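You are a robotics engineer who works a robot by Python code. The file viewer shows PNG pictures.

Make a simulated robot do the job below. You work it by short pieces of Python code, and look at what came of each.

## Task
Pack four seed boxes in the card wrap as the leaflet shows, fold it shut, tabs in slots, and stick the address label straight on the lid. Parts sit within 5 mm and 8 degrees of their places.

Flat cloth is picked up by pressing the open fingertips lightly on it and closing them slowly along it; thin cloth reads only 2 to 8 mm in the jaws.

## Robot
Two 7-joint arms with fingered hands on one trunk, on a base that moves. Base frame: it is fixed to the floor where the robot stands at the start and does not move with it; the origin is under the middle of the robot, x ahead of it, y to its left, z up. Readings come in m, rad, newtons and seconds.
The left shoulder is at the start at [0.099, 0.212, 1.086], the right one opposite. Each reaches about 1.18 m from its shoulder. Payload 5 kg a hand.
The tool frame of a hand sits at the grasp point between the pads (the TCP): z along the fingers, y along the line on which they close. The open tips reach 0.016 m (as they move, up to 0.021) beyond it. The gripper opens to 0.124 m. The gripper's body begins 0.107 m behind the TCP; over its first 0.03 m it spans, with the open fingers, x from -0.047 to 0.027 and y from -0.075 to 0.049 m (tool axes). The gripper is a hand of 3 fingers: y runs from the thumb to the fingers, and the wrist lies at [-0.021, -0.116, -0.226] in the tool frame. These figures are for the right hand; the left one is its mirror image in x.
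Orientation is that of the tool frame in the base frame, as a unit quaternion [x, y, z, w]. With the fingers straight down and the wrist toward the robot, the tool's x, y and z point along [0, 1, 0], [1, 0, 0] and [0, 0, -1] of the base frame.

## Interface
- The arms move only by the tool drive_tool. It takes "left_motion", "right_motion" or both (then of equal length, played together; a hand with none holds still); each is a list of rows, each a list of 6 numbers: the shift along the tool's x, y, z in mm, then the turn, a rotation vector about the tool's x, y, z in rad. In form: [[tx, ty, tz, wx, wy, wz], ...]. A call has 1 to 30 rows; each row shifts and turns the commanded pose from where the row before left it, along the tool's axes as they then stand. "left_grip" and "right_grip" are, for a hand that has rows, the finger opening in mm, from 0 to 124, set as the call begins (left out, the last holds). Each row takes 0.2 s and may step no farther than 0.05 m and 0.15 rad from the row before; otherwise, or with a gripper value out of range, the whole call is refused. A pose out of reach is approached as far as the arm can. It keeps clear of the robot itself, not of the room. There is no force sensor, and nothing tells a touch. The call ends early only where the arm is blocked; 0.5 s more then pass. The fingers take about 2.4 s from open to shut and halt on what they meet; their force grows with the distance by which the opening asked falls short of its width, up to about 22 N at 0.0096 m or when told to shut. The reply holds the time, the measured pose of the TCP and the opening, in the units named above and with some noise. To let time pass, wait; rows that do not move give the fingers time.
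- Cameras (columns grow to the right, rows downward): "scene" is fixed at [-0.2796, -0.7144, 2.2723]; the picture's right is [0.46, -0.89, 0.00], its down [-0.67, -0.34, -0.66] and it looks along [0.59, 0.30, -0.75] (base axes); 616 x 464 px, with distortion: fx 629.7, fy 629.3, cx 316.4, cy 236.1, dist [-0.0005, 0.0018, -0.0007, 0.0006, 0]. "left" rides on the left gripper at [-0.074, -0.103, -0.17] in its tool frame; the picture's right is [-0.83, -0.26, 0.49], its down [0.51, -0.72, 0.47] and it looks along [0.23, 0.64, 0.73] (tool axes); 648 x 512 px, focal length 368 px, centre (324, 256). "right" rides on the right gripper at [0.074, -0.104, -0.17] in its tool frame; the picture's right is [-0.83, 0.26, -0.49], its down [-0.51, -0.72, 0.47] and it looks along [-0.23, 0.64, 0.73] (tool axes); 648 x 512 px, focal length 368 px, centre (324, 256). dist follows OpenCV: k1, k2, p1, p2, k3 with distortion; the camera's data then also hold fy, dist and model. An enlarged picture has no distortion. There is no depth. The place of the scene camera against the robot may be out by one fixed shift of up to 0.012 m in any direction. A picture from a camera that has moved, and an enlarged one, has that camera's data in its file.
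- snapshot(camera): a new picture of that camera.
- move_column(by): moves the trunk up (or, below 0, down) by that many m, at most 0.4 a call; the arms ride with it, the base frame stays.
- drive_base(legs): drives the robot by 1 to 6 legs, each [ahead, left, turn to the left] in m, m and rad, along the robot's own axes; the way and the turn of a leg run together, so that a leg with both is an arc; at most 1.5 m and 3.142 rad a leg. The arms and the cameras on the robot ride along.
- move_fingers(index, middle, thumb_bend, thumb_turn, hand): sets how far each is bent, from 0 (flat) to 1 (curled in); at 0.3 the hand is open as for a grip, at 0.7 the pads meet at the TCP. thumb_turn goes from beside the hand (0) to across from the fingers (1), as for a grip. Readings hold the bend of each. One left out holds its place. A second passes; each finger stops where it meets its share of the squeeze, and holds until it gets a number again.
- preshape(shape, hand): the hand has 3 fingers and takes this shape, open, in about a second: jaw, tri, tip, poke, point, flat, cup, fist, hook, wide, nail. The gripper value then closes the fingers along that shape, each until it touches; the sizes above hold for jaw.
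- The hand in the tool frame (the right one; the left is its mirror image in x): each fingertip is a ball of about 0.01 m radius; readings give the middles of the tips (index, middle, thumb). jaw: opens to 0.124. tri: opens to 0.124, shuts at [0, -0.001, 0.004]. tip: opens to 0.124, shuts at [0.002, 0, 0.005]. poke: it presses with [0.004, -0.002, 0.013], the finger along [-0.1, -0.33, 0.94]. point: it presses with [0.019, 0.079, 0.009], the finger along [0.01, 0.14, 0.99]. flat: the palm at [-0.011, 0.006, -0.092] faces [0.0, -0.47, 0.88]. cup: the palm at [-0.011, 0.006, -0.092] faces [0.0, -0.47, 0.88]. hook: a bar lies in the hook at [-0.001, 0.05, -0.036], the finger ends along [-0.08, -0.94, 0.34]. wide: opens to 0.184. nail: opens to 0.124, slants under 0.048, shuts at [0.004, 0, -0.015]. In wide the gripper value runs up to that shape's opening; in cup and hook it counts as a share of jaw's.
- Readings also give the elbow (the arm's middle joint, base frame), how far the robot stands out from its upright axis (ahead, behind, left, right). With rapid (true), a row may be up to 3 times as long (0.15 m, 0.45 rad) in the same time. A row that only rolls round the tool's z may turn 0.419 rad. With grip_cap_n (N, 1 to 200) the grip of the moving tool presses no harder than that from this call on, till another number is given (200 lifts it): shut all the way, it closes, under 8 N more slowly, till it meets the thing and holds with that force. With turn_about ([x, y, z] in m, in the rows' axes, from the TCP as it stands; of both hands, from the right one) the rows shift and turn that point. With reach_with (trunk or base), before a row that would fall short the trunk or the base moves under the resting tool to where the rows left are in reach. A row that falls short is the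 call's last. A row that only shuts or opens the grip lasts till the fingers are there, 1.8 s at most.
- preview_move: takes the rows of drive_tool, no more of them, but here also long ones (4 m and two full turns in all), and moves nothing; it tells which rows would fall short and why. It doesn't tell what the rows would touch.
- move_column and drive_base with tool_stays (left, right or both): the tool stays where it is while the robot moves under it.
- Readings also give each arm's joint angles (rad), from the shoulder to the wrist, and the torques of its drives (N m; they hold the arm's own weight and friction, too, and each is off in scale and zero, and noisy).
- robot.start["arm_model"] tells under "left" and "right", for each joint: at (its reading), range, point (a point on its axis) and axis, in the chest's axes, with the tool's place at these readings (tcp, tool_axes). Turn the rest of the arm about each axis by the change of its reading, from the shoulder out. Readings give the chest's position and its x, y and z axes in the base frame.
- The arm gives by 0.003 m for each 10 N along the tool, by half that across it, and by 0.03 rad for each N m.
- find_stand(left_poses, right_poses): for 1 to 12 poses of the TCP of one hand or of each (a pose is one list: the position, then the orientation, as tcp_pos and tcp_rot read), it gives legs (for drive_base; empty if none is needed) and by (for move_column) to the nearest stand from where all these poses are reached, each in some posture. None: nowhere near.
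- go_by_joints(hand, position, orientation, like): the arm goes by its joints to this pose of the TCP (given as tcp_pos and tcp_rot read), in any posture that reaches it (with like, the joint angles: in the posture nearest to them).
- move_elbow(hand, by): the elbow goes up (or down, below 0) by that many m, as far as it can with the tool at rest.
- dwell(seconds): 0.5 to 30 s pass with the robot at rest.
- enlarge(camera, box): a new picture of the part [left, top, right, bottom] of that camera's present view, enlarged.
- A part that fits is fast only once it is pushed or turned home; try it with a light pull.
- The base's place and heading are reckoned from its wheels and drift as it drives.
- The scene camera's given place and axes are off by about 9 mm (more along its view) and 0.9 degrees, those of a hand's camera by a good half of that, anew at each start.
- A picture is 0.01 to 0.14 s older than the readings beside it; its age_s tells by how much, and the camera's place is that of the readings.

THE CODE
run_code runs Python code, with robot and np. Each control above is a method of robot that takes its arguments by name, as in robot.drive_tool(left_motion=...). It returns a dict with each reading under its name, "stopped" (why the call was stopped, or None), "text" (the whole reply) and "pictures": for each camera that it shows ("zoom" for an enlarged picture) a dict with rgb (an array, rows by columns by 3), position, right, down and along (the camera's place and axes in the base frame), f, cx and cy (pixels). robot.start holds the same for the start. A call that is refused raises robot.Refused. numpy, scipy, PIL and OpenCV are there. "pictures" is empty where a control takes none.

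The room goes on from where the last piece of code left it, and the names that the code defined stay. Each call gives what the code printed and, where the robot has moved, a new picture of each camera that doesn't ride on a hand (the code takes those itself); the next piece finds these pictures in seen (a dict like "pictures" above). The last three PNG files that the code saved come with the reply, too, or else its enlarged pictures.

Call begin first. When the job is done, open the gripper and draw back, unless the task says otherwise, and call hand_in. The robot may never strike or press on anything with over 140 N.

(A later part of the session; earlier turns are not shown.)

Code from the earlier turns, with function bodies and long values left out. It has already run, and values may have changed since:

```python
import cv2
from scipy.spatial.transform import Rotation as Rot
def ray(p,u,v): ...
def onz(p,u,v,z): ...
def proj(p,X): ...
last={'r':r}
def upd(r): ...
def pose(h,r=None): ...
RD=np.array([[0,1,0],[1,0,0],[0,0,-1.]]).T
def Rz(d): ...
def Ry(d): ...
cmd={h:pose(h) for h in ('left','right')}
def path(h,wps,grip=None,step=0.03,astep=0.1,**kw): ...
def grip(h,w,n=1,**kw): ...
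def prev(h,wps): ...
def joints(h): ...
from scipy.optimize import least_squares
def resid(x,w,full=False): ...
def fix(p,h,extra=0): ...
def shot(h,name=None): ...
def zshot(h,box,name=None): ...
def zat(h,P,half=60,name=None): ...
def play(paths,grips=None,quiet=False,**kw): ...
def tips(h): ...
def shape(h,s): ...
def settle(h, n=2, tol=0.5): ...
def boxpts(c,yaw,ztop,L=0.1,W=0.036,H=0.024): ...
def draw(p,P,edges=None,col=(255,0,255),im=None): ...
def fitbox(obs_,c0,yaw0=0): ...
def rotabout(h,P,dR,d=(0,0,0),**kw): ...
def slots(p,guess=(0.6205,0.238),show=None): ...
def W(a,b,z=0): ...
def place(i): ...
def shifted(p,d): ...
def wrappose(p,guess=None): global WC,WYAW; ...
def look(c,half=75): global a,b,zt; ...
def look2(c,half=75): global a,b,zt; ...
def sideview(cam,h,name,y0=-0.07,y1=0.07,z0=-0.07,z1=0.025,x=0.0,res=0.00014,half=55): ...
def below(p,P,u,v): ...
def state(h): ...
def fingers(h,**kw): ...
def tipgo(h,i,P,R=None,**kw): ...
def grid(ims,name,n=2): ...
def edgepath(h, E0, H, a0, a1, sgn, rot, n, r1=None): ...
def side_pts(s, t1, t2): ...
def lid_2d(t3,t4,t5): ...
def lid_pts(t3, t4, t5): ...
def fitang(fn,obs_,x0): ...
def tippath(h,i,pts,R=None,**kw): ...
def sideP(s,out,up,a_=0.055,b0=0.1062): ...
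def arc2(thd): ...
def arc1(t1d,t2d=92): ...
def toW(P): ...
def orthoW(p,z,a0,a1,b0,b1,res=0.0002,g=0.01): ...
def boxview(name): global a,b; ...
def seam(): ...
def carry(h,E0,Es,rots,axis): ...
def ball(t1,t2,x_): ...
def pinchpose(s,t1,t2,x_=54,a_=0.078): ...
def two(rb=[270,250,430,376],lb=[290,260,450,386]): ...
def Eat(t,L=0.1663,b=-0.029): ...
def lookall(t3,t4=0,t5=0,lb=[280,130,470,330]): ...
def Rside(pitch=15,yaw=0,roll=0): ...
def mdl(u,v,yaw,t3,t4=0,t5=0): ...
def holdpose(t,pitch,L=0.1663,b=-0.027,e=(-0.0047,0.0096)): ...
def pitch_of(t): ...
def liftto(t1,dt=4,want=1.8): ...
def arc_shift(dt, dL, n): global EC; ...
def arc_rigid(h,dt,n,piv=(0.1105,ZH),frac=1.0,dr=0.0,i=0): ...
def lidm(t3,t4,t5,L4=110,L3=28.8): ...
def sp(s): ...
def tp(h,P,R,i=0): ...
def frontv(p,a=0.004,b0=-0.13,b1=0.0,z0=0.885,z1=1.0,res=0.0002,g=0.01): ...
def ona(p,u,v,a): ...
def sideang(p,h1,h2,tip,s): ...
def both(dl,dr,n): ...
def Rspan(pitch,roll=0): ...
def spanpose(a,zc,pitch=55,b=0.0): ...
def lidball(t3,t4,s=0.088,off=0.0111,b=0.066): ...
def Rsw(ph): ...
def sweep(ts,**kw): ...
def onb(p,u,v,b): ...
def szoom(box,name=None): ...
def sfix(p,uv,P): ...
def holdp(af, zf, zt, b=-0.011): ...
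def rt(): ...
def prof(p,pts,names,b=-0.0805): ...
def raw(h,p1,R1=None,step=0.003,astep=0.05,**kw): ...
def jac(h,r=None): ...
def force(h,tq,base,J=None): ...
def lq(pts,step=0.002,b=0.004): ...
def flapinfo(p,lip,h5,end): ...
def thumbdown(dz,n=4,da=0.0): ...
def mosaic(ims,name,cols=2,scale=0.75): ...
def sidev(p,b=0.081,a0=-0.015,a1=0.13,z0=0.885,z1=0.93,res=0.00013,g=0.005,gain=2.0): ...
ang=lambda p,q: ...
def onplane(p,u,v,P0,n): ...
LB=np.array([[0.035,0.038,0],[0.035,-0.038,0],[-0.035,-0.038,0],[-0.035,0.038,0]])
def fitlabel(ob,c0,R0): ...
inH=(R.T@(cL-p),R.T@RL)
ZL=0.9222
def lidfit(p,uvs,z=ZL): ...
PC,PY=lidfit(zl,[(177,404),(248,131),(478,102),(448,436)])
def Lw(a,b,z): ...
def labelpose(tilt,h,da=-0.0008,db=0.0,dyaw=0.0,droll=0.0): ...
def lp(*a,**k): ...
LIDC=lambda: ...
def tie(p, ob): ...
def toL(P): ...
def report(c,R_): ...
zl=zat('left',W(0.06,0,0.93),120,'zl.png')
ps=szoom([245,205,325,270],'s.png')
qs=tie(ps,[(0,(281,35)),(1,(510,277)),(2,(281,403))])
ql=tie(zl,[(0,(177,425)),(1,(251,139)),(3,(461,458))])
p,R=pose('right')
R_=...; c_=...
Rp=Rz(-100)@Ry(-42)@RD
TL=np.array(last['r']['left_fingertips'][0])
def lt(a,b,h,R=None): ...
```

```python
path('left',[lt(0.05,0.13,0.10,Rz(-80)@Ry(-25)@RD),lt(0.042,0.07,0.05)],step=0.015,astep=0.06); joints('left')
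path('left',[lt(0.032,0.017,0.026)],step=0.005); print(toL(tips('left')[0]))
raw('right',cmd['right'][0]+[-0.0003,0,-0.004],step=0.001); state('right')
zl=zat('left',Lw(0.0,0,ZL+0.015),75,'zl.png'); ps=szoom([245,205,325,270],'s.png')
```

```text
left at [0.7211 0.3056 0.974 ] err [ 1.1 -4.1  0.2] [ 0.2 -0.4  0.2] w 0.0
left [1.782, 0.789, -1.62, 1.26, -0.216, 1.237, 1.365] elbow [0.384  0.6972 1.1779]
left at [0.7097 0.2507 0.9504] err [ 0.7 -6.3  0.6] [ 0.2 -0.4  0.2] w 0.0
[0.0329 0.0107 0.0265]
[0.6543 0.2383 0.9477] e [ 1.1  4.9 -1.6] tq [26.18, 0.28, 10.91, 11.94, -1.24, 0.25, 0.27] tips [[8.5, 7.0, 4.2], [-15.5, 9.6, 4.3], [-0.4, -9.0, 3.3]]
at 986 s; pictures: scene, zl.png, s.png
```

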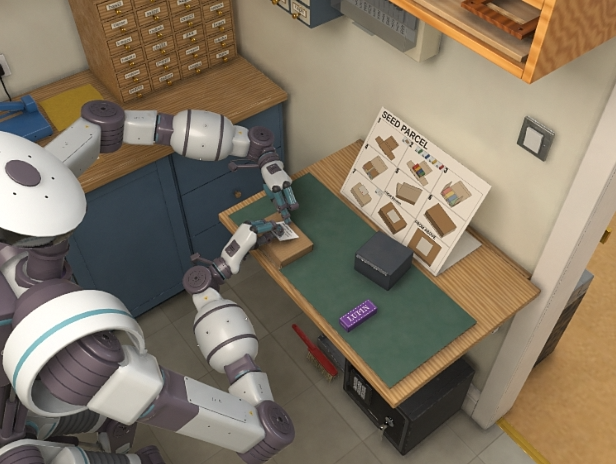

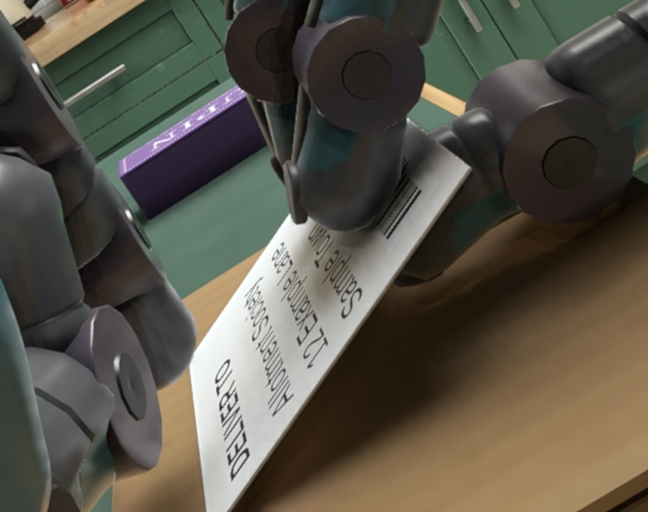

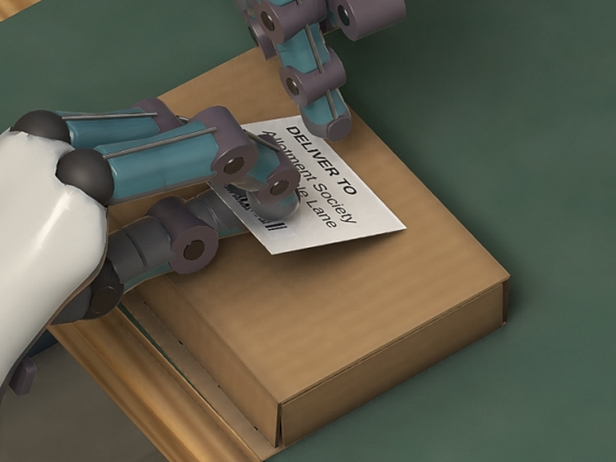

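```python
qs=tie(ps,[(0,(281,35)),(1,(510,277)),(2,(281,403))]); print(toL(onz(qs,406,229,ZL+0.0003)))
raw('left',*lt(0.0295,0.017,0.016),step=0.002); print(toL(tips('left')[0])); state('left')
zl=zat('left',Lw(0.015,0,ZL+0.01),75,'zl0.png')
raw('left',*lt(0.0295,0.017,0.0105),step=0.001); print(toL(tips('left')[0])); state('left'); state('right')
zl=zat('left',Lw(0.015,0,ZL+0.01),75,'zl.png'); ps=szoom([245,205,325,270],'s.png')
```

```text
tie [-0.0259  0.009  -0.0082 -0.0228] [-0.1  0.3  0.4 -0.1 -0.3 -0.2  0.  -0.5]
[ 0.0358 -0.0366  0.0003]
[0.0306 0.0125 0.0163]
[0.7075 0.2525 0.9402] e [ 1.  -4.5  0.4] tq [57.27, 2.65, 26.78, 5.0, 1.1, 0.79, 0.45] tips [[-3.7, 1.8, 3.8], [13.3, -4.2, -56.3], [-7.9, -3.9, -50.4]]
[0.0307 0.0108 0.0145]
[0.7079 0.2523 0.9373] e [ 1.4 -4.8  3. ] tq [53.18, 3.07, 22.88, 5.55, 0.47, 0.83, 0.4] tips [[-3.8, 3.6, 4.0], [13.3, -4.2, -56.3], [-7.9, -3.9, -50.4]]
[0.6541 0.2381 0.9477] e [ 0.9  4.7 -1.6] tq [26.56, 0.21, 11.14, 12.28, -1.48, 0.33, 0.29] tips [[8.5, 7.0, 4.2], [-15.0, 8.6, 4.2], [-0.4, -9.0, 3.3]]
at 989 s; pictures: scene, zl0.png, zl.png, s.png
```

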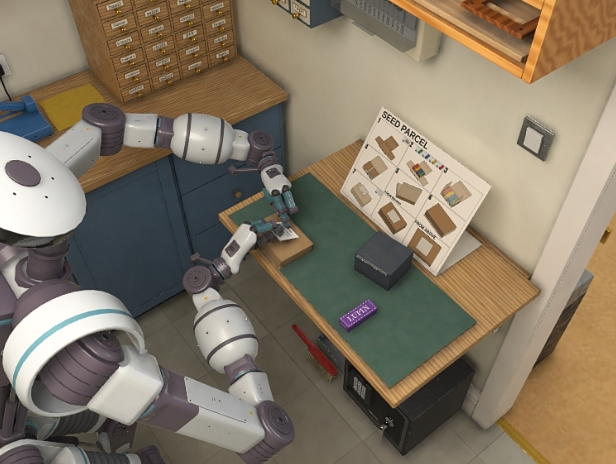

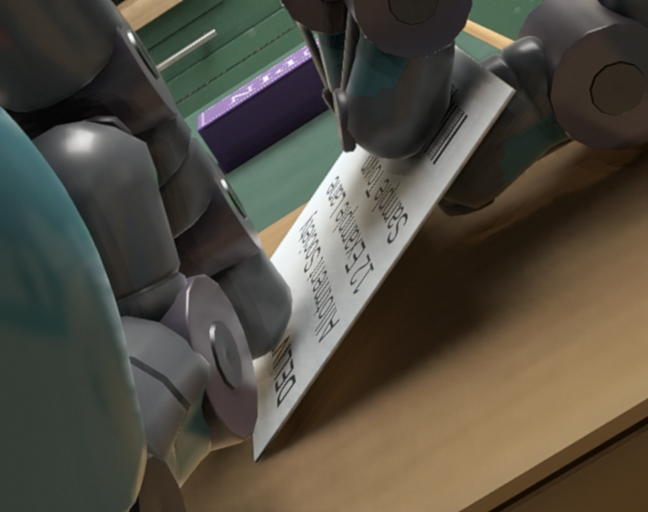

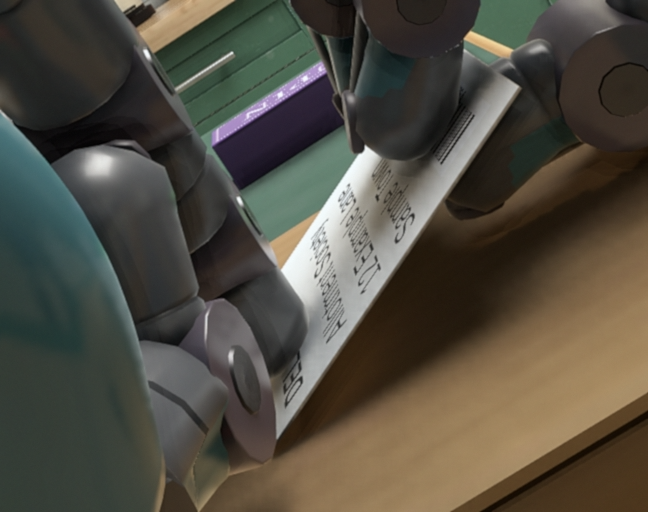

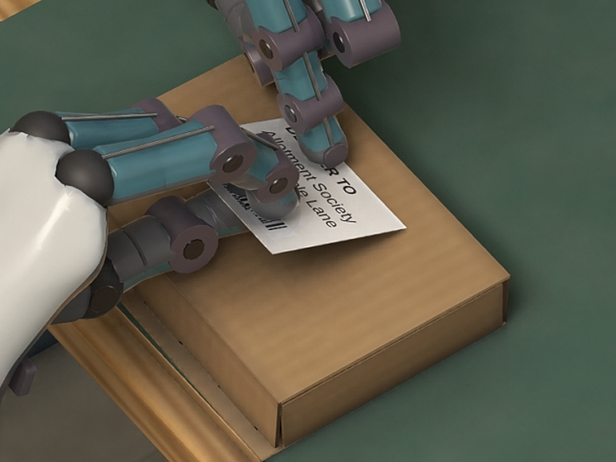

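```python
p,R=cmd['right']
raw('right',p+[0,0,0.003],step=0.001,right_grip=10.0); upd(robot.dwell(seconds=1)); state('right')
zl=zat('left',Lw(-0.01,0,ZL+0.015),85,'zl0.png')
raw('right',cmd['right'][0]+[-0.012,0,0],step=0.001); state('right')
zl=zat('left',Lw(-0.01,0,ZL+0.015),85,'zl.png'); ps=szoom([245,205,325,270],'s.png')
```

```text
[0.6535 0.2374 0.9515] e [ 0.3  4.  -0.8] tq [24.87, 1.45, 10.42, 10.91, -0.97, 0.19, 0.24] tips [[8.3, 12.4, 4.8], [-14.9, 13.3, 4.5], [-0.3, -15.3, 3.0]]
[0.6405 0.2387 0.9514] e [-0.7  5.4 -0.9] tq [24.4, 1.17, 10.74, 9.92, -0.55, 0.26, 0.1] tips [[8.3, 12.4, 4.8], [-14.9, 13.3, 4.5], [0.6, -15.7, 4.5]]
at 995 s; pictures: scene, zl0.png, zl.png, s.png
```

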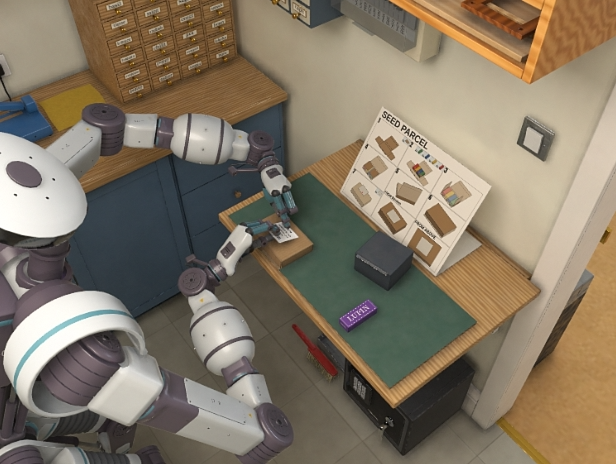

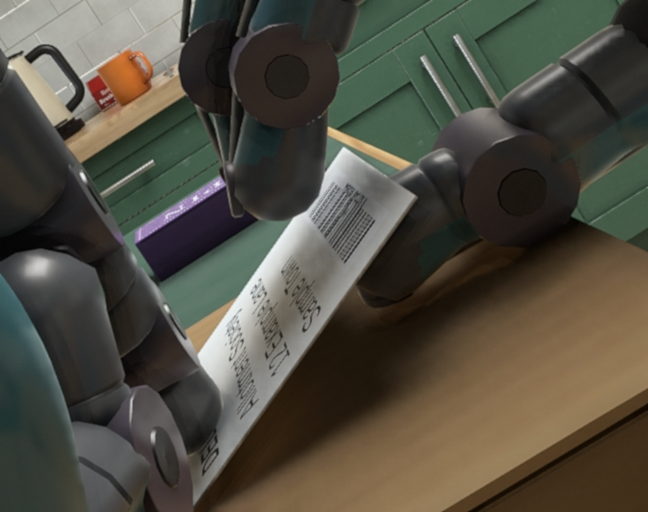

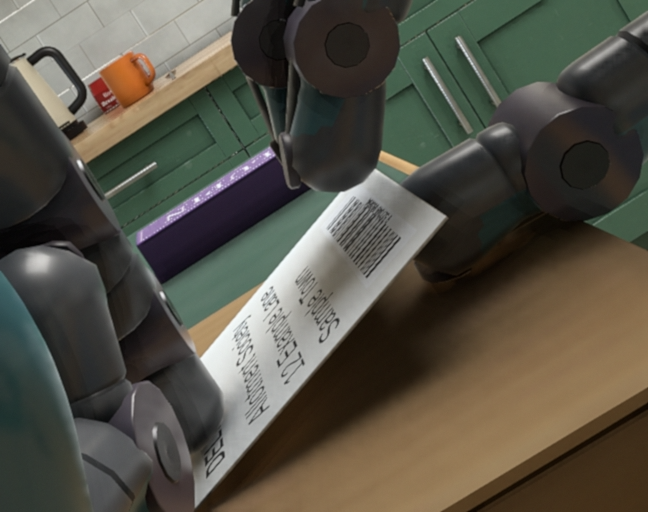

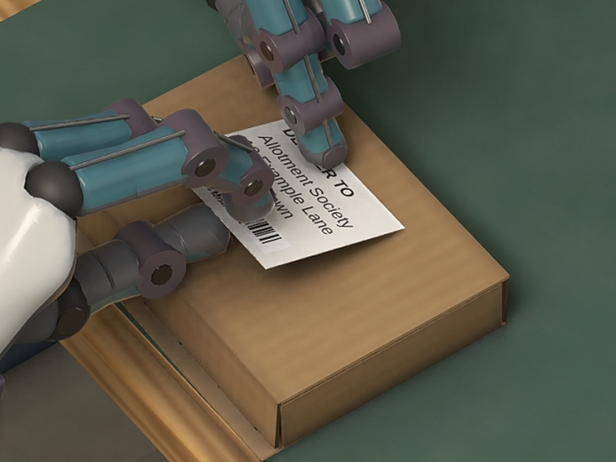

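```python
raw('left',*lt(0.0295,0.017,0.009),step=0.001)
raw('right',cmd['right'][0]+[-0.022,0,0.001],step=0.001); state('right'); state('left')
zl=zat('left',Lw(-0.01,0,ZL+0.01),95,'zl.png'); ps=szoom([245,205,325,270],'s.png')
```

```text
[0.6188 0.238  0.9516] e [-0.4  4.7 -1.7] tq [24.41, 0.29, 10.22, 11.94, -1.35, 0.42, 0.36] tips [[8.1, 13.3, 4.8], [-15.4, 15.0, 3.4], [-0.2, -16.4, 3.9]]
[0.7084 0.2522 0.9349] e [ 1.8 -4.8  2.1] tq [50.29, 4.39, 19.77, 3.76, -0.67, 0.58, 0.27] tips [[-7.1, -5.1, 0.5], [13.3, -4.2, -56.3], [-8.2, -3.4, -50.4]]
at 1001 s; pictures: scene, zl.png, s.png
```

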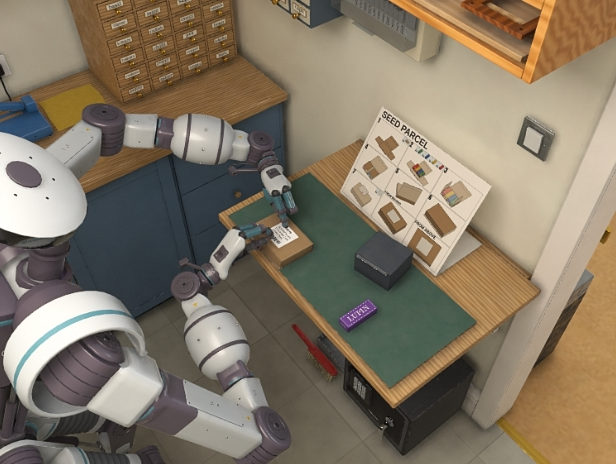

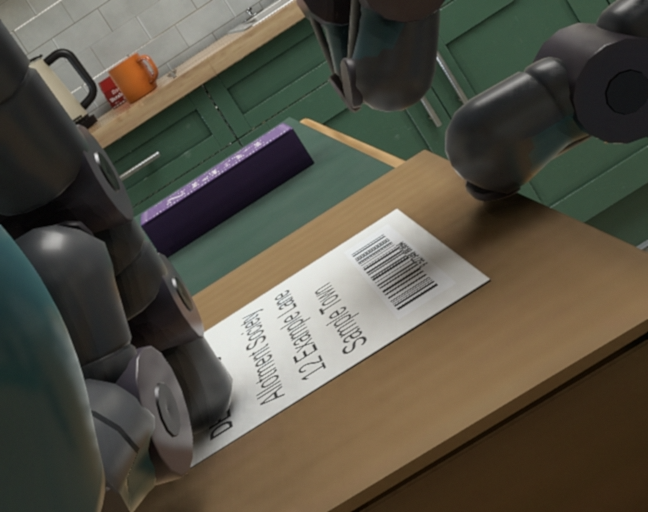

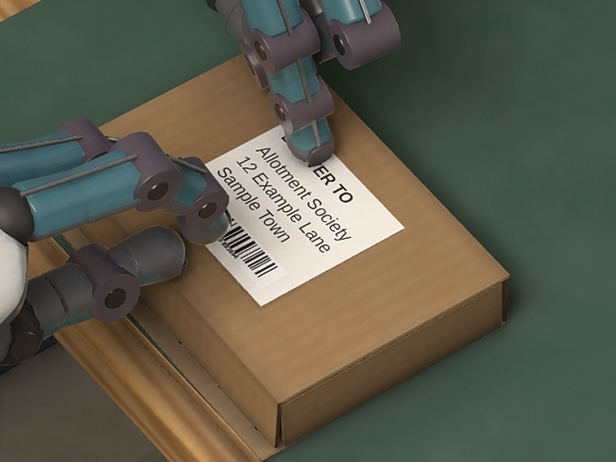

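```python
raw('left',*lt(0.0295,0.017,0.016),step=0.002)
raw('left',*lt(0.0295,0.03,0.05),step=0.008)
raw('right',cmd['right'][0]+[-0.02,0,0.02],step=0.006)
path('right',[(np.array([0.60,0.12,1.02]),Rz(15)@Ry(-55)@RD)],step=0.02); joints('right')
path('left',[lt(0.04,0.12,0.09)],step=0.02)
ps=szoom([245,205,325,270],'s.png')
def labelcheck(ps,name='o.png'):
    g=np.asarray(ps['rgb']).astype(np.uint8); return g
```

```text
right at [0.5983 0.1245 1.0182] err [-1.7  4.5 -1.8] [ 0.2  0.1 -0.1] w 0.0102
right [1.103, 0.88, -1.216, 2.433, -0.62, -1.159, 1.424] elbow [ 0.2651 -0.3906  1.0068]
left at [0.7198 0.356  1.0142] err [ 0.8 -3.8  0.4] [-0.  -0.5 -0. ] w 0.0
at 1009 s; pictures: scene, s.png
```

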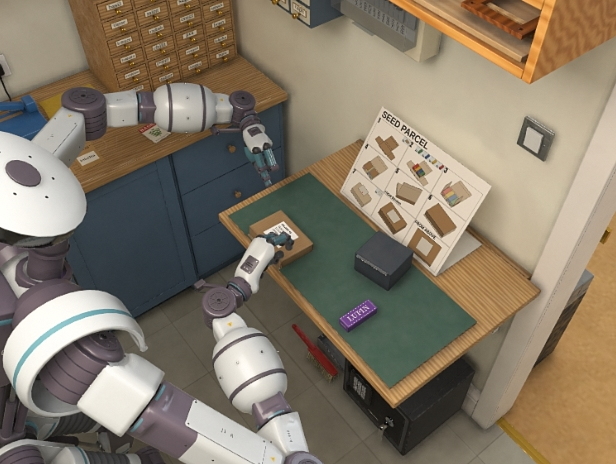

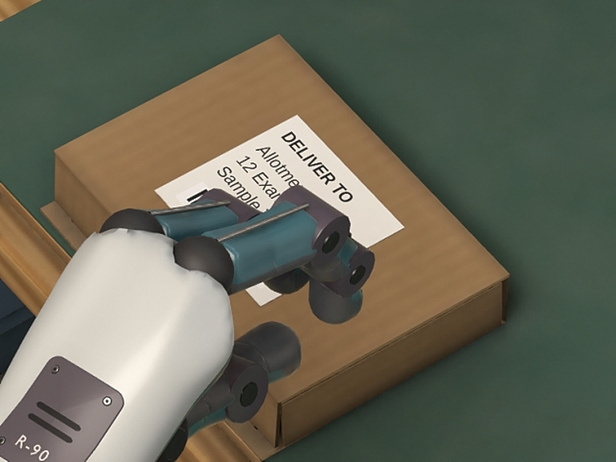

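```python
path('right',[(np.array([0.62,-0.06,1.06]),Rz(25)@Ry(-35)@RD)],step=0.025); joints('right')
ps=szoom([245,205,325,270],'s.png')
def labelhom(lid,lab):
    src=np.float32(lid); dst=np.float32([[55.2,81.2],[55.2,-81.2],[-55.2,-81.2],[-55.2,81.2]])
    H=cv2.getPerspectiveTransform(src,dst); P=cv2.perspectiveTransform(np.float32(lab)[None],H)[0]
    d=(P[0]-P[1])+(P[3]-P[2]); print(np.round(P,1),'centre',np.round(P.mean(0),2),'yaw %.2f'%np.degrees(np.arctan2(-d[0],d[1])))
labelhom([(279,34),(510,276),(280,403),(54,150)],[(297,115),(404,227),(262,306),(154,189)])
```

```text
right at [ 0.6206 -0.0543  1.0569] err [ 0.6  5.7 -3.1] [ 0.2 -0.1  0.2] w 0.0103
right [1.377, 1.415, -1.145, 2.382, 0.265, -0.576, 1.204] elbow [ 0.1508 -0.5124  1.2126]
[[ 35.6  39.4]
 [ 36.  -35.6]
 [-33.3 -36.5]
 [-33.9  39.9]] centre [1.09 1.79] yaw 0.42
at 1011 s; pictures: scene, s.png
```

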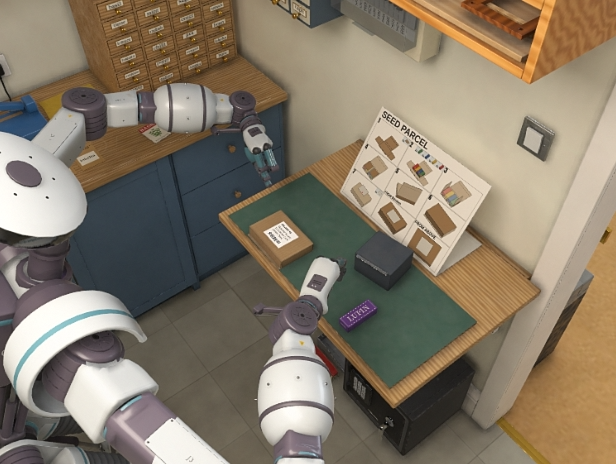

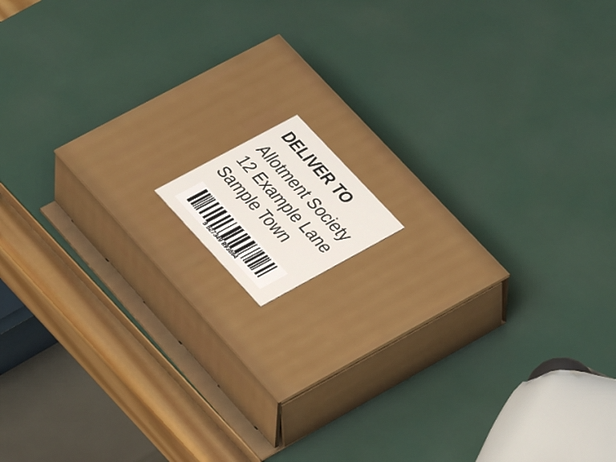

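```python
path('left',[([0.68,0.42,1.07],Rz(-60)@Ry(-15)@RD)],step=0.025,quiet=True)
RDp=Rz(PY+25)@RD
path('right',[(np.array([0.65,0.10,1.04]),Rz(25)@Ry(-15)@RD),(Lw(0,-0.003,ZL+0.05),RDp)],grip=0,step=0.02,grip_cap_n=20); joints('right')
raw('right',Lw(0,-0.003,ZL+0.024),step=0.004); state('right')
tb_=np.array(last['r']['right_joint torques']); J=jac('right')[0]
for h in (0.018,0.014,0.011,0.008):
    raw('right',Lw(0,-0.003,ZL+h),step=0.0015); print(h,np.round(toL(pose('right')[0])*1000,1),force('right',last['r']['right_joint torques'],tb_,J)[0],np.round(np.array(last['r']['right_fingertips'])*1000,1).tolist())
zl=zat('left',Lw(0,0,ZL+0.01),100,'zl.png')
```

```text
right at [0.6733 0.2399 0.9691] err [ 1.   5.5 -3.1] [ 0.1 -0.   0.2] w 0.0
right [1.693, 0.531, -1.358, 1.941, 0.805, -1.342, 0.99] elbow [ 0.4623 -0.2501  1.1394]
[0.6713 0.2399 0.9429] e [-1.1  5.5 -3.3] tq [38.0, 2.27, 17.4, 3.81, -0.51, 1.04, 0.26] tips [[8.5, 6.0, 4.9], [-14.4, 4.5, 3.0], [-1.1, -5.7, 1.4]]
0.018 [ 0.4  3.2 17.2] [0.6 0.1 0.8] [[8.5, 6.0, 4.9], [-14.4, 4.5, 3.0], [-1.1, -5.7, 1.4]]
0.014 [ 0.3  3.  16.8] [0.6 0.4 7.6] [[8.5, 6.0, 4.9], [-14.4, 4.5, 3.0], [-1.1, -5.7, 1.4]]
0.011 [ 0.5  3.  16.7] [ 0.5 -0.4 12.9] [[9.2, 5.4, 5.0], [-14.4, 4.5, 3.0], [-1.1, -5.7, 1.4]]
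0.008 [ 0.4  3.1 16.6] [ 1.7 -1.5 17.4] [[9.2, 5.4, 5.0], [-14.4, 4.5, 3.0], [-1.1, -5.7, 1.4]]
at 1024 s; pictures: scene, zl.png
```

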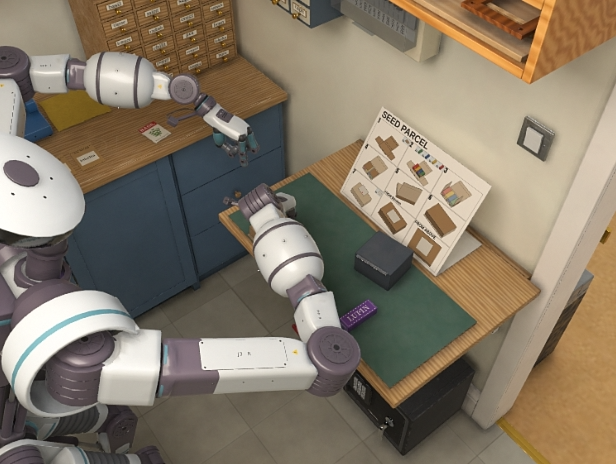

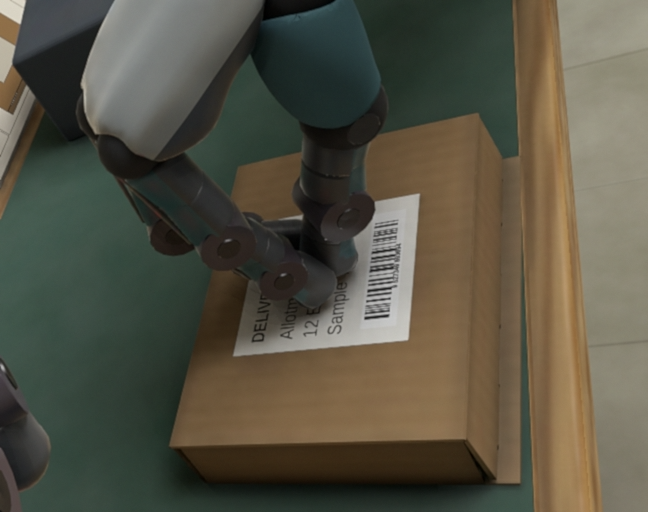

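```python
raw('right',Lw(0,-0.003,ZL+0.005),step=0.0015); upd(robot.dwell(seconds=2)); print(force('right',last['r']['right_joint torques'],tb_,J)[0])
def press(a,b,h=0.006,hold=1.0):
    p,R=cmd['right']; raw('right',np.r_[p[:2],ZL+0.030],step=0.003)
    raw('right',Lw(a,b-0.004,ZL+0.030),step=0.01); raw('right',Lw(a,b-0.004,ZL+0.024),step=0.003)
    t0=np.array(last['r']['right_joint torques']); J=jac('right')[0]
    raw('right',Lw(a,b-0.004,ZL+h),step=0.002); upd(robot.dwell(seconds=hold))
    print((a,b),np.round(toL(pose('right')[0])*1000,1),force('right',last['r']['right_joint torques'],t0,J)[0])
for a,b in ((0.018,0.022),(0.018,-0.020),(-0.022,-0.020),(-0.022,0.022)): press(a,b)
p,R=cmd['right']; raw('right',np.r_[p[:2],ZL+0.035],step=0.003)
zl=zat('left',Lw(0,0,ZL+0.01),100,'zl.png')
```

```text
[ 1.2 -2.2 22.4]
(0.018, 0.022) [18.1 23.1 16.2] [ 1.8 -1.7 19.5]
(0.018, -0.02) [ 19.4 -17.3  16.1] [ 2.3  1.1 21.2]
(-0.022, -0.02) [-21.6 -18.2  16.6] [ 0.1 -1.4 21.2]
(-0.022, 0.022) [-21.7  23.5  15.5] [ 2.   0.9 21.7]
at 1058 s; pictures: scene, zl.png
```

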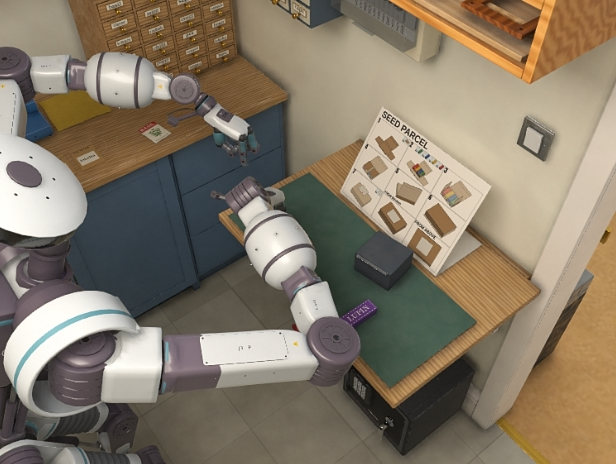

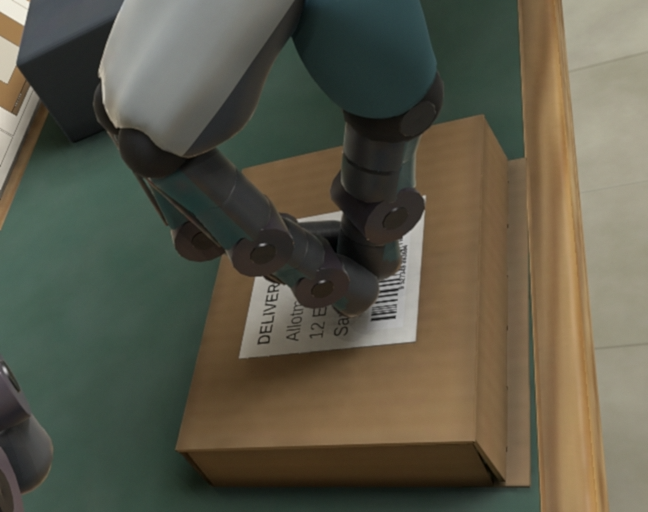

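```python
for a,b in ((-0.044,0.054),(-0.044,0.0),(-0.044,-0.054)): press(a,b)
p,R=cmd['right']; raw('right',np.r_[p[:2],ZL+0.035],step=0.003)
path('right',[(np.array([0.64,0.10,1.03]),Rz(35)@Ry(-10)@RD),(np.array([0.66,0.03,1.06]),Rz(50)@RD)],step=0.02)
zl=zat('left',Lw(0,0,ZL),100,'zl.png'); zr=zat('right',Lw(-0.01,0,ZL-0.01),105,'zr.png')
```

```text
(-0.044, 0.054) [-43.3  56.2  15.4] [ 0.7  2.8 21.7]
(-0.044, 0.0) [-42.9   1.8  15.9] [ 2.5  1.9 21.9]
(-0.044, -0.054) [-42.7 -52.7  16.3] [ 1.1 -1.5 23.3]
right at [0.6603 0.034  1.0579] err [ 0.3  4.  -2.1] [ 0.2 -0.   0. ] w 0.0
at 1083 s; pictures: scene, zl.png, zr.png
```

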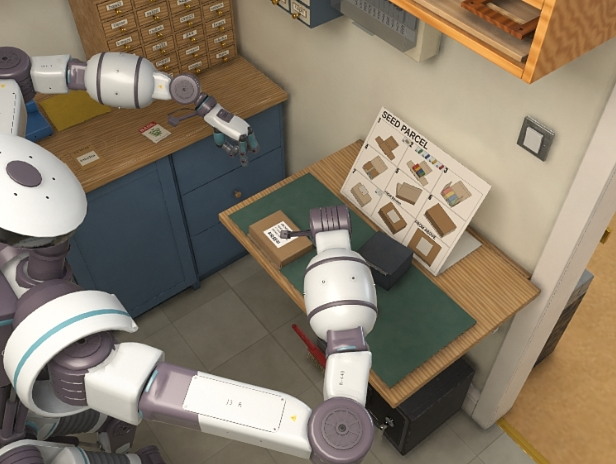

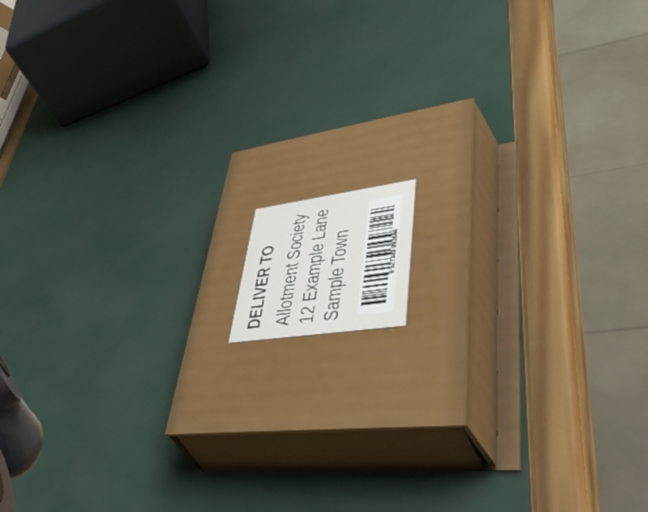

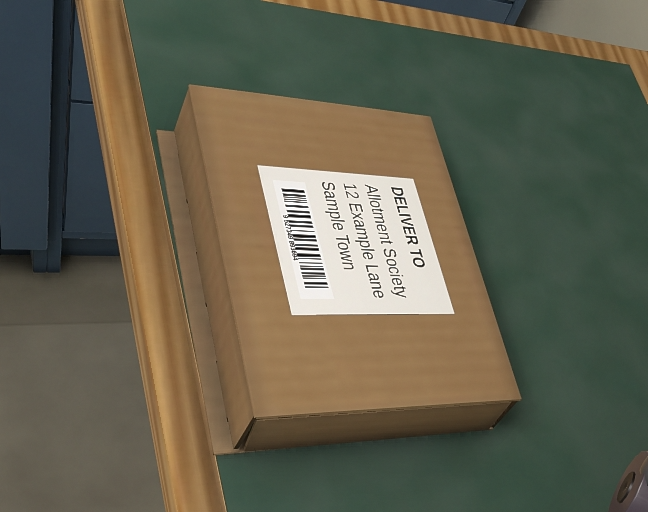

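```python
labelhom([(166,434),(232,153),(473,98),(466,427)],[(229,343),(256,209),(416,179),(406,326)])
labelhom([(430,115),(521,400),(253,418),(189,84)],[(414,178),(454,314),(291,315),(258,165)])
PC,PY=lidfit(zl,[(166,434),(232,153),(473,98),(466,427)])
Rq2=Rz(-20)@Ry(-45)@RD
wl=[lt(-0.08,0.12,0.10,Rz(-45)@Ry(-35)@RD),lt(-0.085,0.085,0.02,Rq2)]
print(prev('left',wl)); path('left',wl,step=0.02,astep=0.07); joints('left')
zt=zat('left',Lw(-0.057,0,0.90),110,'zt.png')
ims=[zat('left',Lw(-0.057,b,0.896),28)['rgb'] for b in (0.054,0.0,-0.054)]+[zat('right',Lw(-0.057,-0.05,0.90),40)['rgb']]
mosaic(ims,'m.png')
```

```text
[[ 35.6  38.2]
 [ 35.7 -38. ]
 [-34.2 -38.3]
 [-34.3  37.7]] centre [ 0.72 -0.12] yaw 0.07
[[ 36.3  39.2]
 [ 35.9 -36.9]
 [-33.8 -36.9]
 [-33.8  39. ]] centre [1.17 1.09] yaw -0.15
lid centre [0.6721 0.2395 0.9222] yaw -0.6 -0.73 size [0.1624 0.1103]
every row is in reach
left fingertips at the last pose, as now bent (base frame): [[0.669, 0.05, 0.941], [0.648, 0.095, 0.98], [0.636, 0.077, 0.975]]
left at [0.5871 0.3269 0.9406] err [ 1.5 -3.5 -3. ] [ 0.6 -0.3 -0.1] w 0.0
left [1.888, 1.161, -2.147, 2.374, -0.686, -0.977, 1.972] elbow [0.2455 0.8058 1.2182]
at 1087 s; pictures: scene, zt.png, m.png
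```

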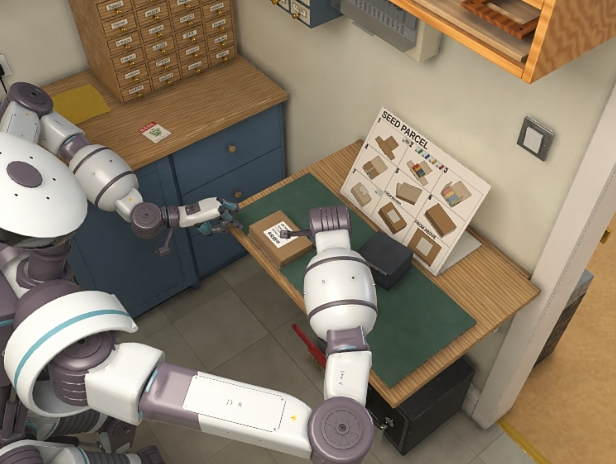

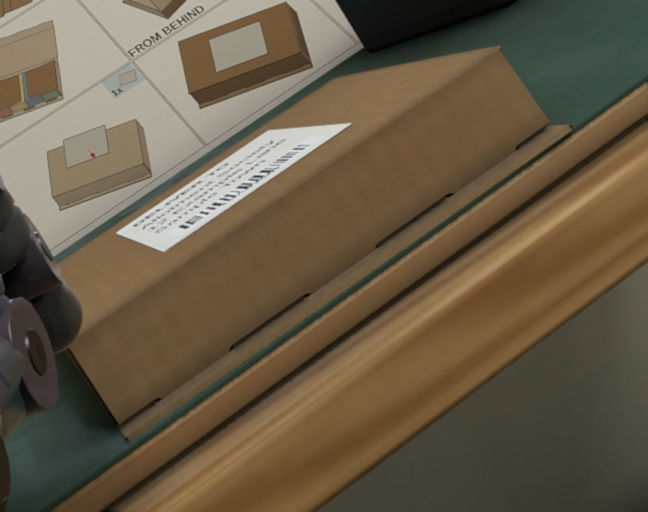

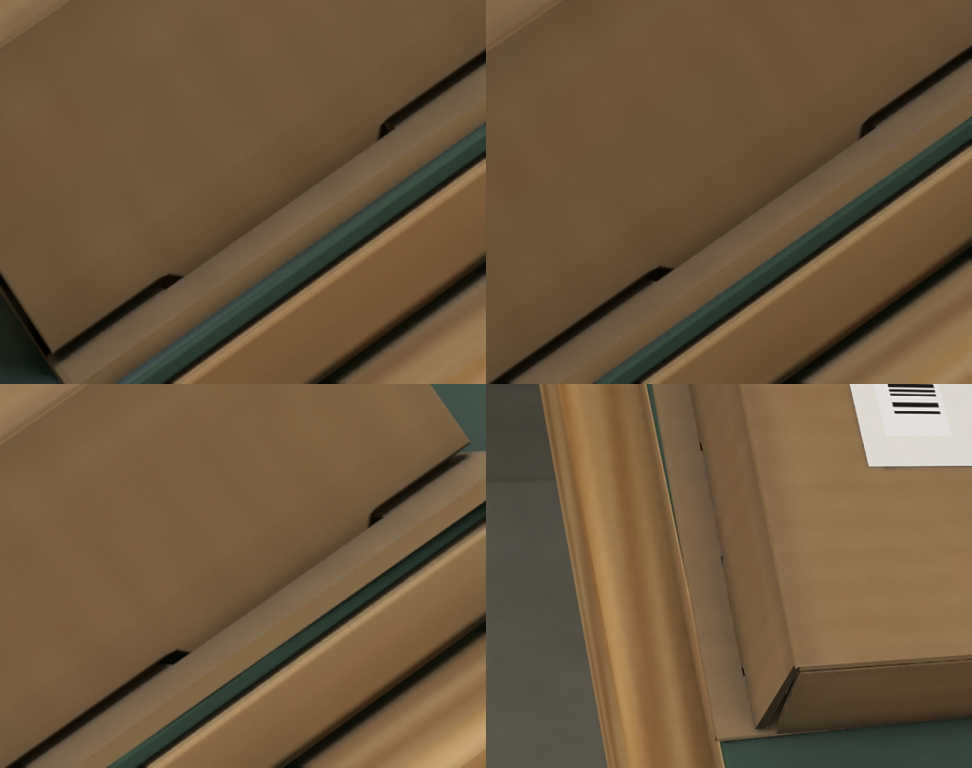

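```python
Rq3=Rz(-25)@Ry(-57)@RD
path('right',[(np.array([0.62,-0.06,1.06]),Rz(25)@Ry(-35)@RD)],step=0.025,quiet=True)
ps0=szoom([245,205,325,270],'s0.png')
path('left',[lt(-0.06,0.04,0.045,Rq3),lt(-0.027,0.006,0.022,Rq3)],step=0.01); joints('left')
raw('left',*lt(-0.027,0.006,0.014,Rq3),step=0.002); t0=np.array(last['r']['left_joint torques']); J=jac('left')[0]
raw('left',*lt(-0.027,0.006,0.0075,Rq3),step=0.001); print(np.round(toL(tips('left')[0])*1000,1),force('left',last['r']['left_joint torques'],t0,J)[0])
raw('left',*lt(-0.027,-0.001,0.0075,Rq3),step=0.001); print(np.round(toL(tips('left')[0])*1000,1),force('left',last['r']['left_joint torques'],t0,J)[0])
raw('left',*lt(-0.027,-0.001,0.022,Rq3),step=0.003)
path('left',[lt(-0.06,0.05,0.06,Rq3),lt(-0.06,0.14,0.10,Rz(-45)@Ry(-35)@RD)],step=0.02)
ps=szoom([245,205,325,270],'s.png')
```

```text
left at [0.6444 0.2456 0.9449] err [ 1.5 -5.4  0.1] [ 0.1 -0.3 -0.3] w 0.0
left [1.782, 0.949, -2.059, 2.196, -0.918, -1.049, 2.131] elbow [0.3229 0.752  1.1759]
[-25.7  -1.2   8.4] [ 4.2 -2.7  2.5]
[-26.8  -4.1   7.8] [ 3.6 -0.4  5.2]
left at [0.6131 0.3841 1.0222] err [-0.6 -1.3 -2.1] [ 0.2 -0.5 -0.1] w 0.0
at 1101 s; pictures: scene, s0.png, s.png
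```

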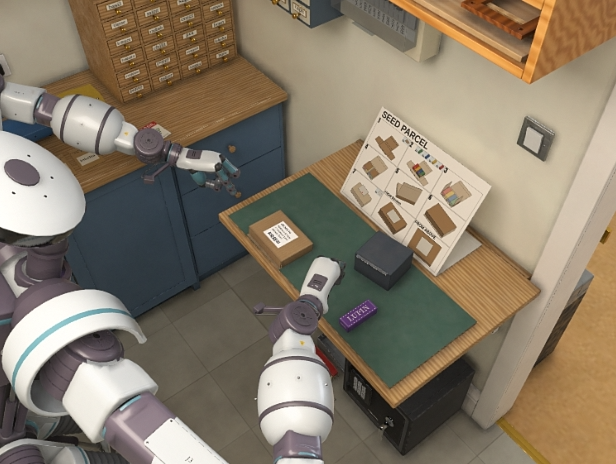

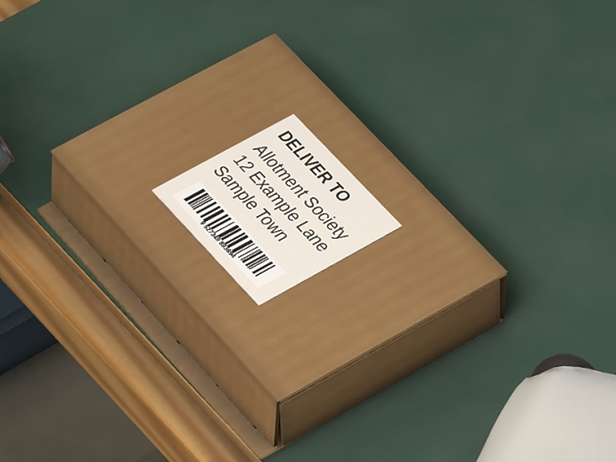

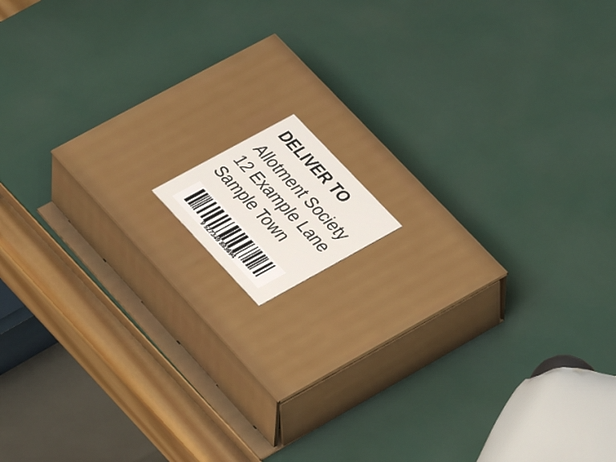

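```python
def onLa(p,uv,a):
    o,d=ray(p,*uv); o=toL(o); d=d@Rz(PY); return o+d*(a-o[0])/d[0]
qs=tie(ps,[(0,(275,33)),(1,(507,273)),(2,(278,402)),(3,(52,151))])
for nm,p_,top,bot,a in (('right wall, scene, rear',qs,(499,279),(499,319),0.0516),('right wall, scene, front',qs,(281,404),(280,444),-0.0545)):
    T,B=onLa(p_,top,a),onLa(p_,bot,a); print(nm,np.round(T*1000,1),np.round(B*1000,1),'lean out %.1f'%np.degrees(np.arctan2(abs(T[1])-abs(B[1]),T[2]-B[2])))
path('left',[lt(-0.03,0.135,0.03,Rz(-50)@Ry(-45)@RD)],step=0.02); joints('left')
a0=zat('left',Lw(-0.055,0.075,0.907),40,'a0.png')
upd(robot.dwell(seconds=30))
a1=zat('left',Lw(-0.055,0.075,0.907),40,'a1.png'); zl=zat('left',Lw(0,0.04,0.907),110,'zl.png')
```

```text
tie [-0.026   0.0087 -0.0072 -0.0208] [-0.1  0.7  0.3  0.2  0.3 -0.5 -0.5 -0.3 -0.  -0.4]
right wall, scene, rear [ 51.6 -80.3  -1.7] [ 51.6 -80.7 -26. ] lean out -0.8
right wall, scene, front [-54.5 -81.7  -1.9] [-54.5 -79.7 -28.7] lean out 4.3
left at [0.6447 0.3774 0.953 ] err [ 0.8 -2.9 -0.6] [ 0.1 -0.1  0.2] w 0.0
left [0.96, 1.222, -0.86, 1.995, -0.389, 0.209, 1.52] elbow [0.1441 0.8158 1.1086]
at 1133 s; pictures: scene, a0.png, a1.png, zl.png
```

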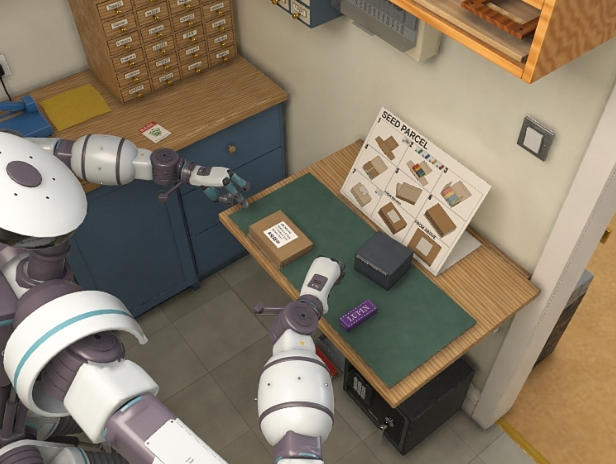

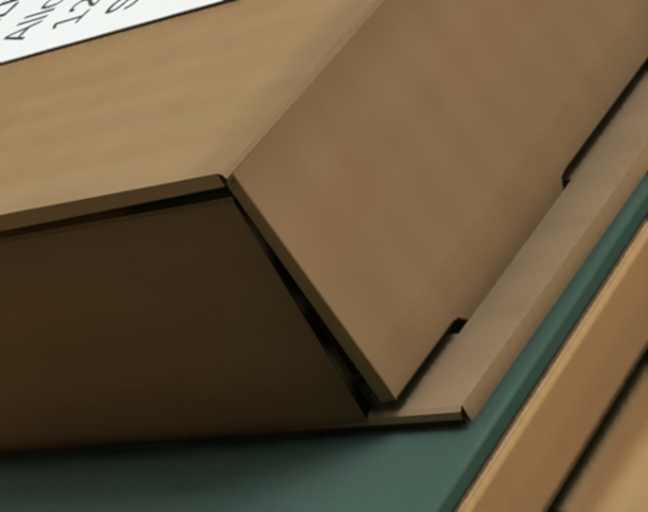

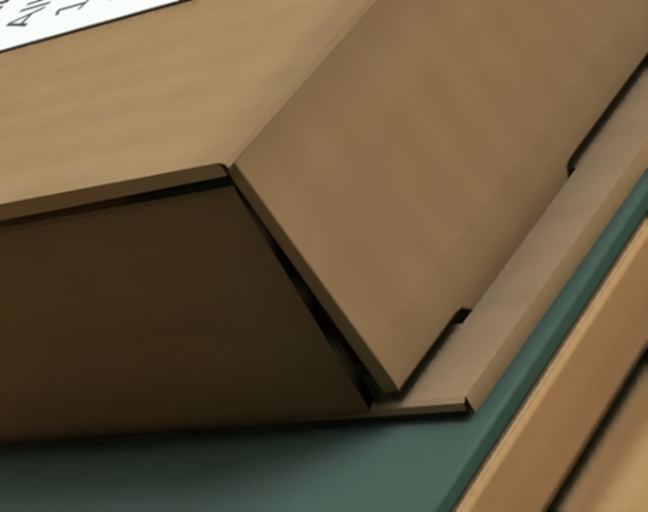

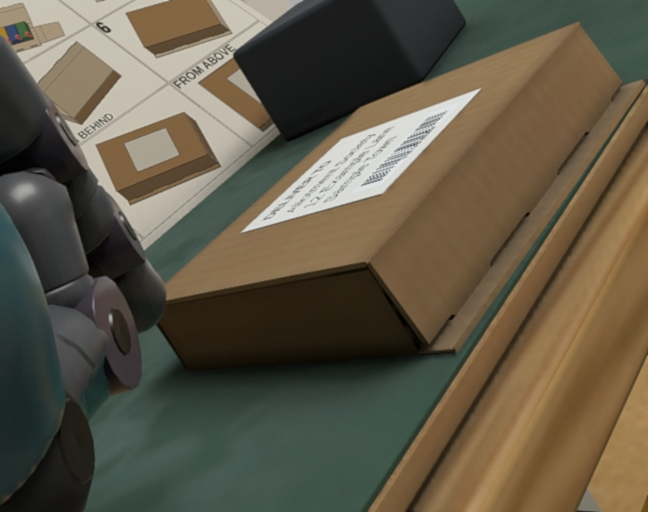

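```python
T,B=onLa(a1,(235,187),-0.0545),onLa(a1,(369,405),-0.0545); print(np.round(T*1000,1),np.round(B*1000,1),'left wall lean out %.1f'%np.degrees(np.arctan2(T[1]-B[1],T[2]-B[2])))
def onLb(p,uv,b):
    o,d=ray(p,*uv); o=toL(o); d=d@Rz(PY); return o+d*(b-o[1])/d[1]
T,B=onLb(a1,(233,166),0.080),onLb(a1,(399,390),0.080); print('flap %.1f'%np.degrees(np.arctan2(T[2]-B[2],T[0]-B[0])))
path('left',[([0.62,0.42,1.05],Rz(-45)@Ry(-25)@RD),([0.60,0.44,1.12],Rz(-40)@Ry(-10)@RD)],step=0.025); joints('left')
shape('left','jaw'); grip('left',100,n=3,quiet=True)
path('right',[(np.array([0.60,-0.10,1.12]),Rz(30)@Ry(-15)@RD)],grip=100,step=0.025,grip_cap_n=200); joints('right')
upd(robot.dwell(seconds=3)); print(last['r']['left_gripper_width'],last['r']['right_gripper_width'])
ps=szoom([215,170,435,335],'s.png'); zl=zat('left',Lw(0,0,ZL),90,'zl.png'); pl=shot('left','l.png')
```

```text
[-54.5  80.1  -2.9] [-54.5  80.4 -28.3] left wall lean out -0.6
flap 83.6
left at [0.599  0.4358 1.1211] err [-1.  -4.2  1.1] [ 0.1 -0.3  0.1] w 0.0
left [1.028, 0.489, 0.122, 2.171, -2.054, 1.899, 3.014] elbow [0.2926 0.6088 0.9316]
right at [ 0.6014 -0.0963  1.1196] err [ 1.4  3.7 -0.4] [-0.2  0.  -0.1] w 0.1015
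right [1.672, 1.419, -1.096, 2.288, 1.255, -0.874, 0.471] elbow [ 0.1615 -0.5119  1.2442]
0.1003 0.1015
at 1146 s; pictures: scene, s.png, zl.png, l.png
```

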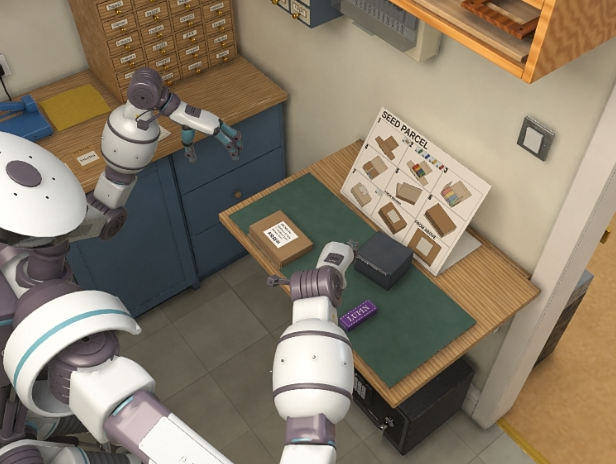

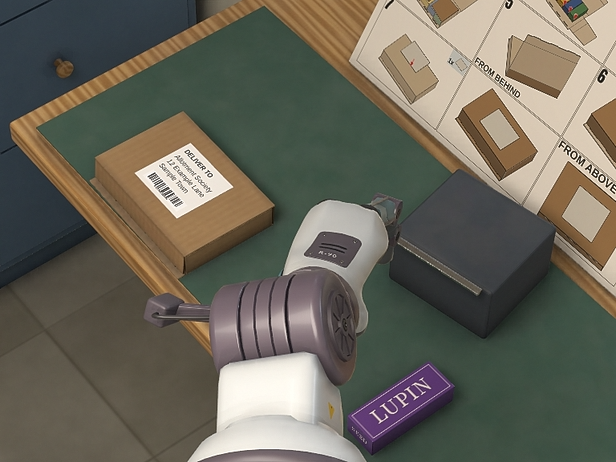

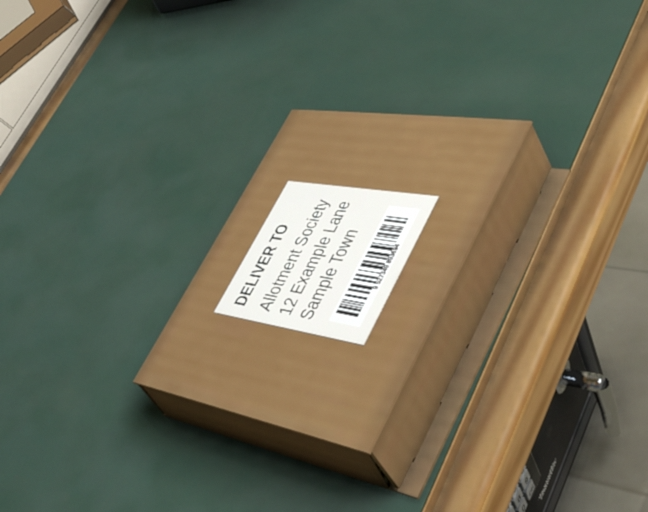

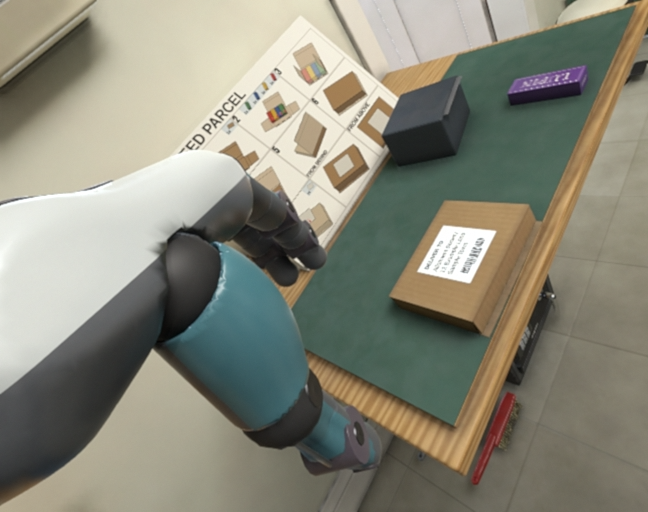

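Request:
hand_in()

```text
Handed in.
```

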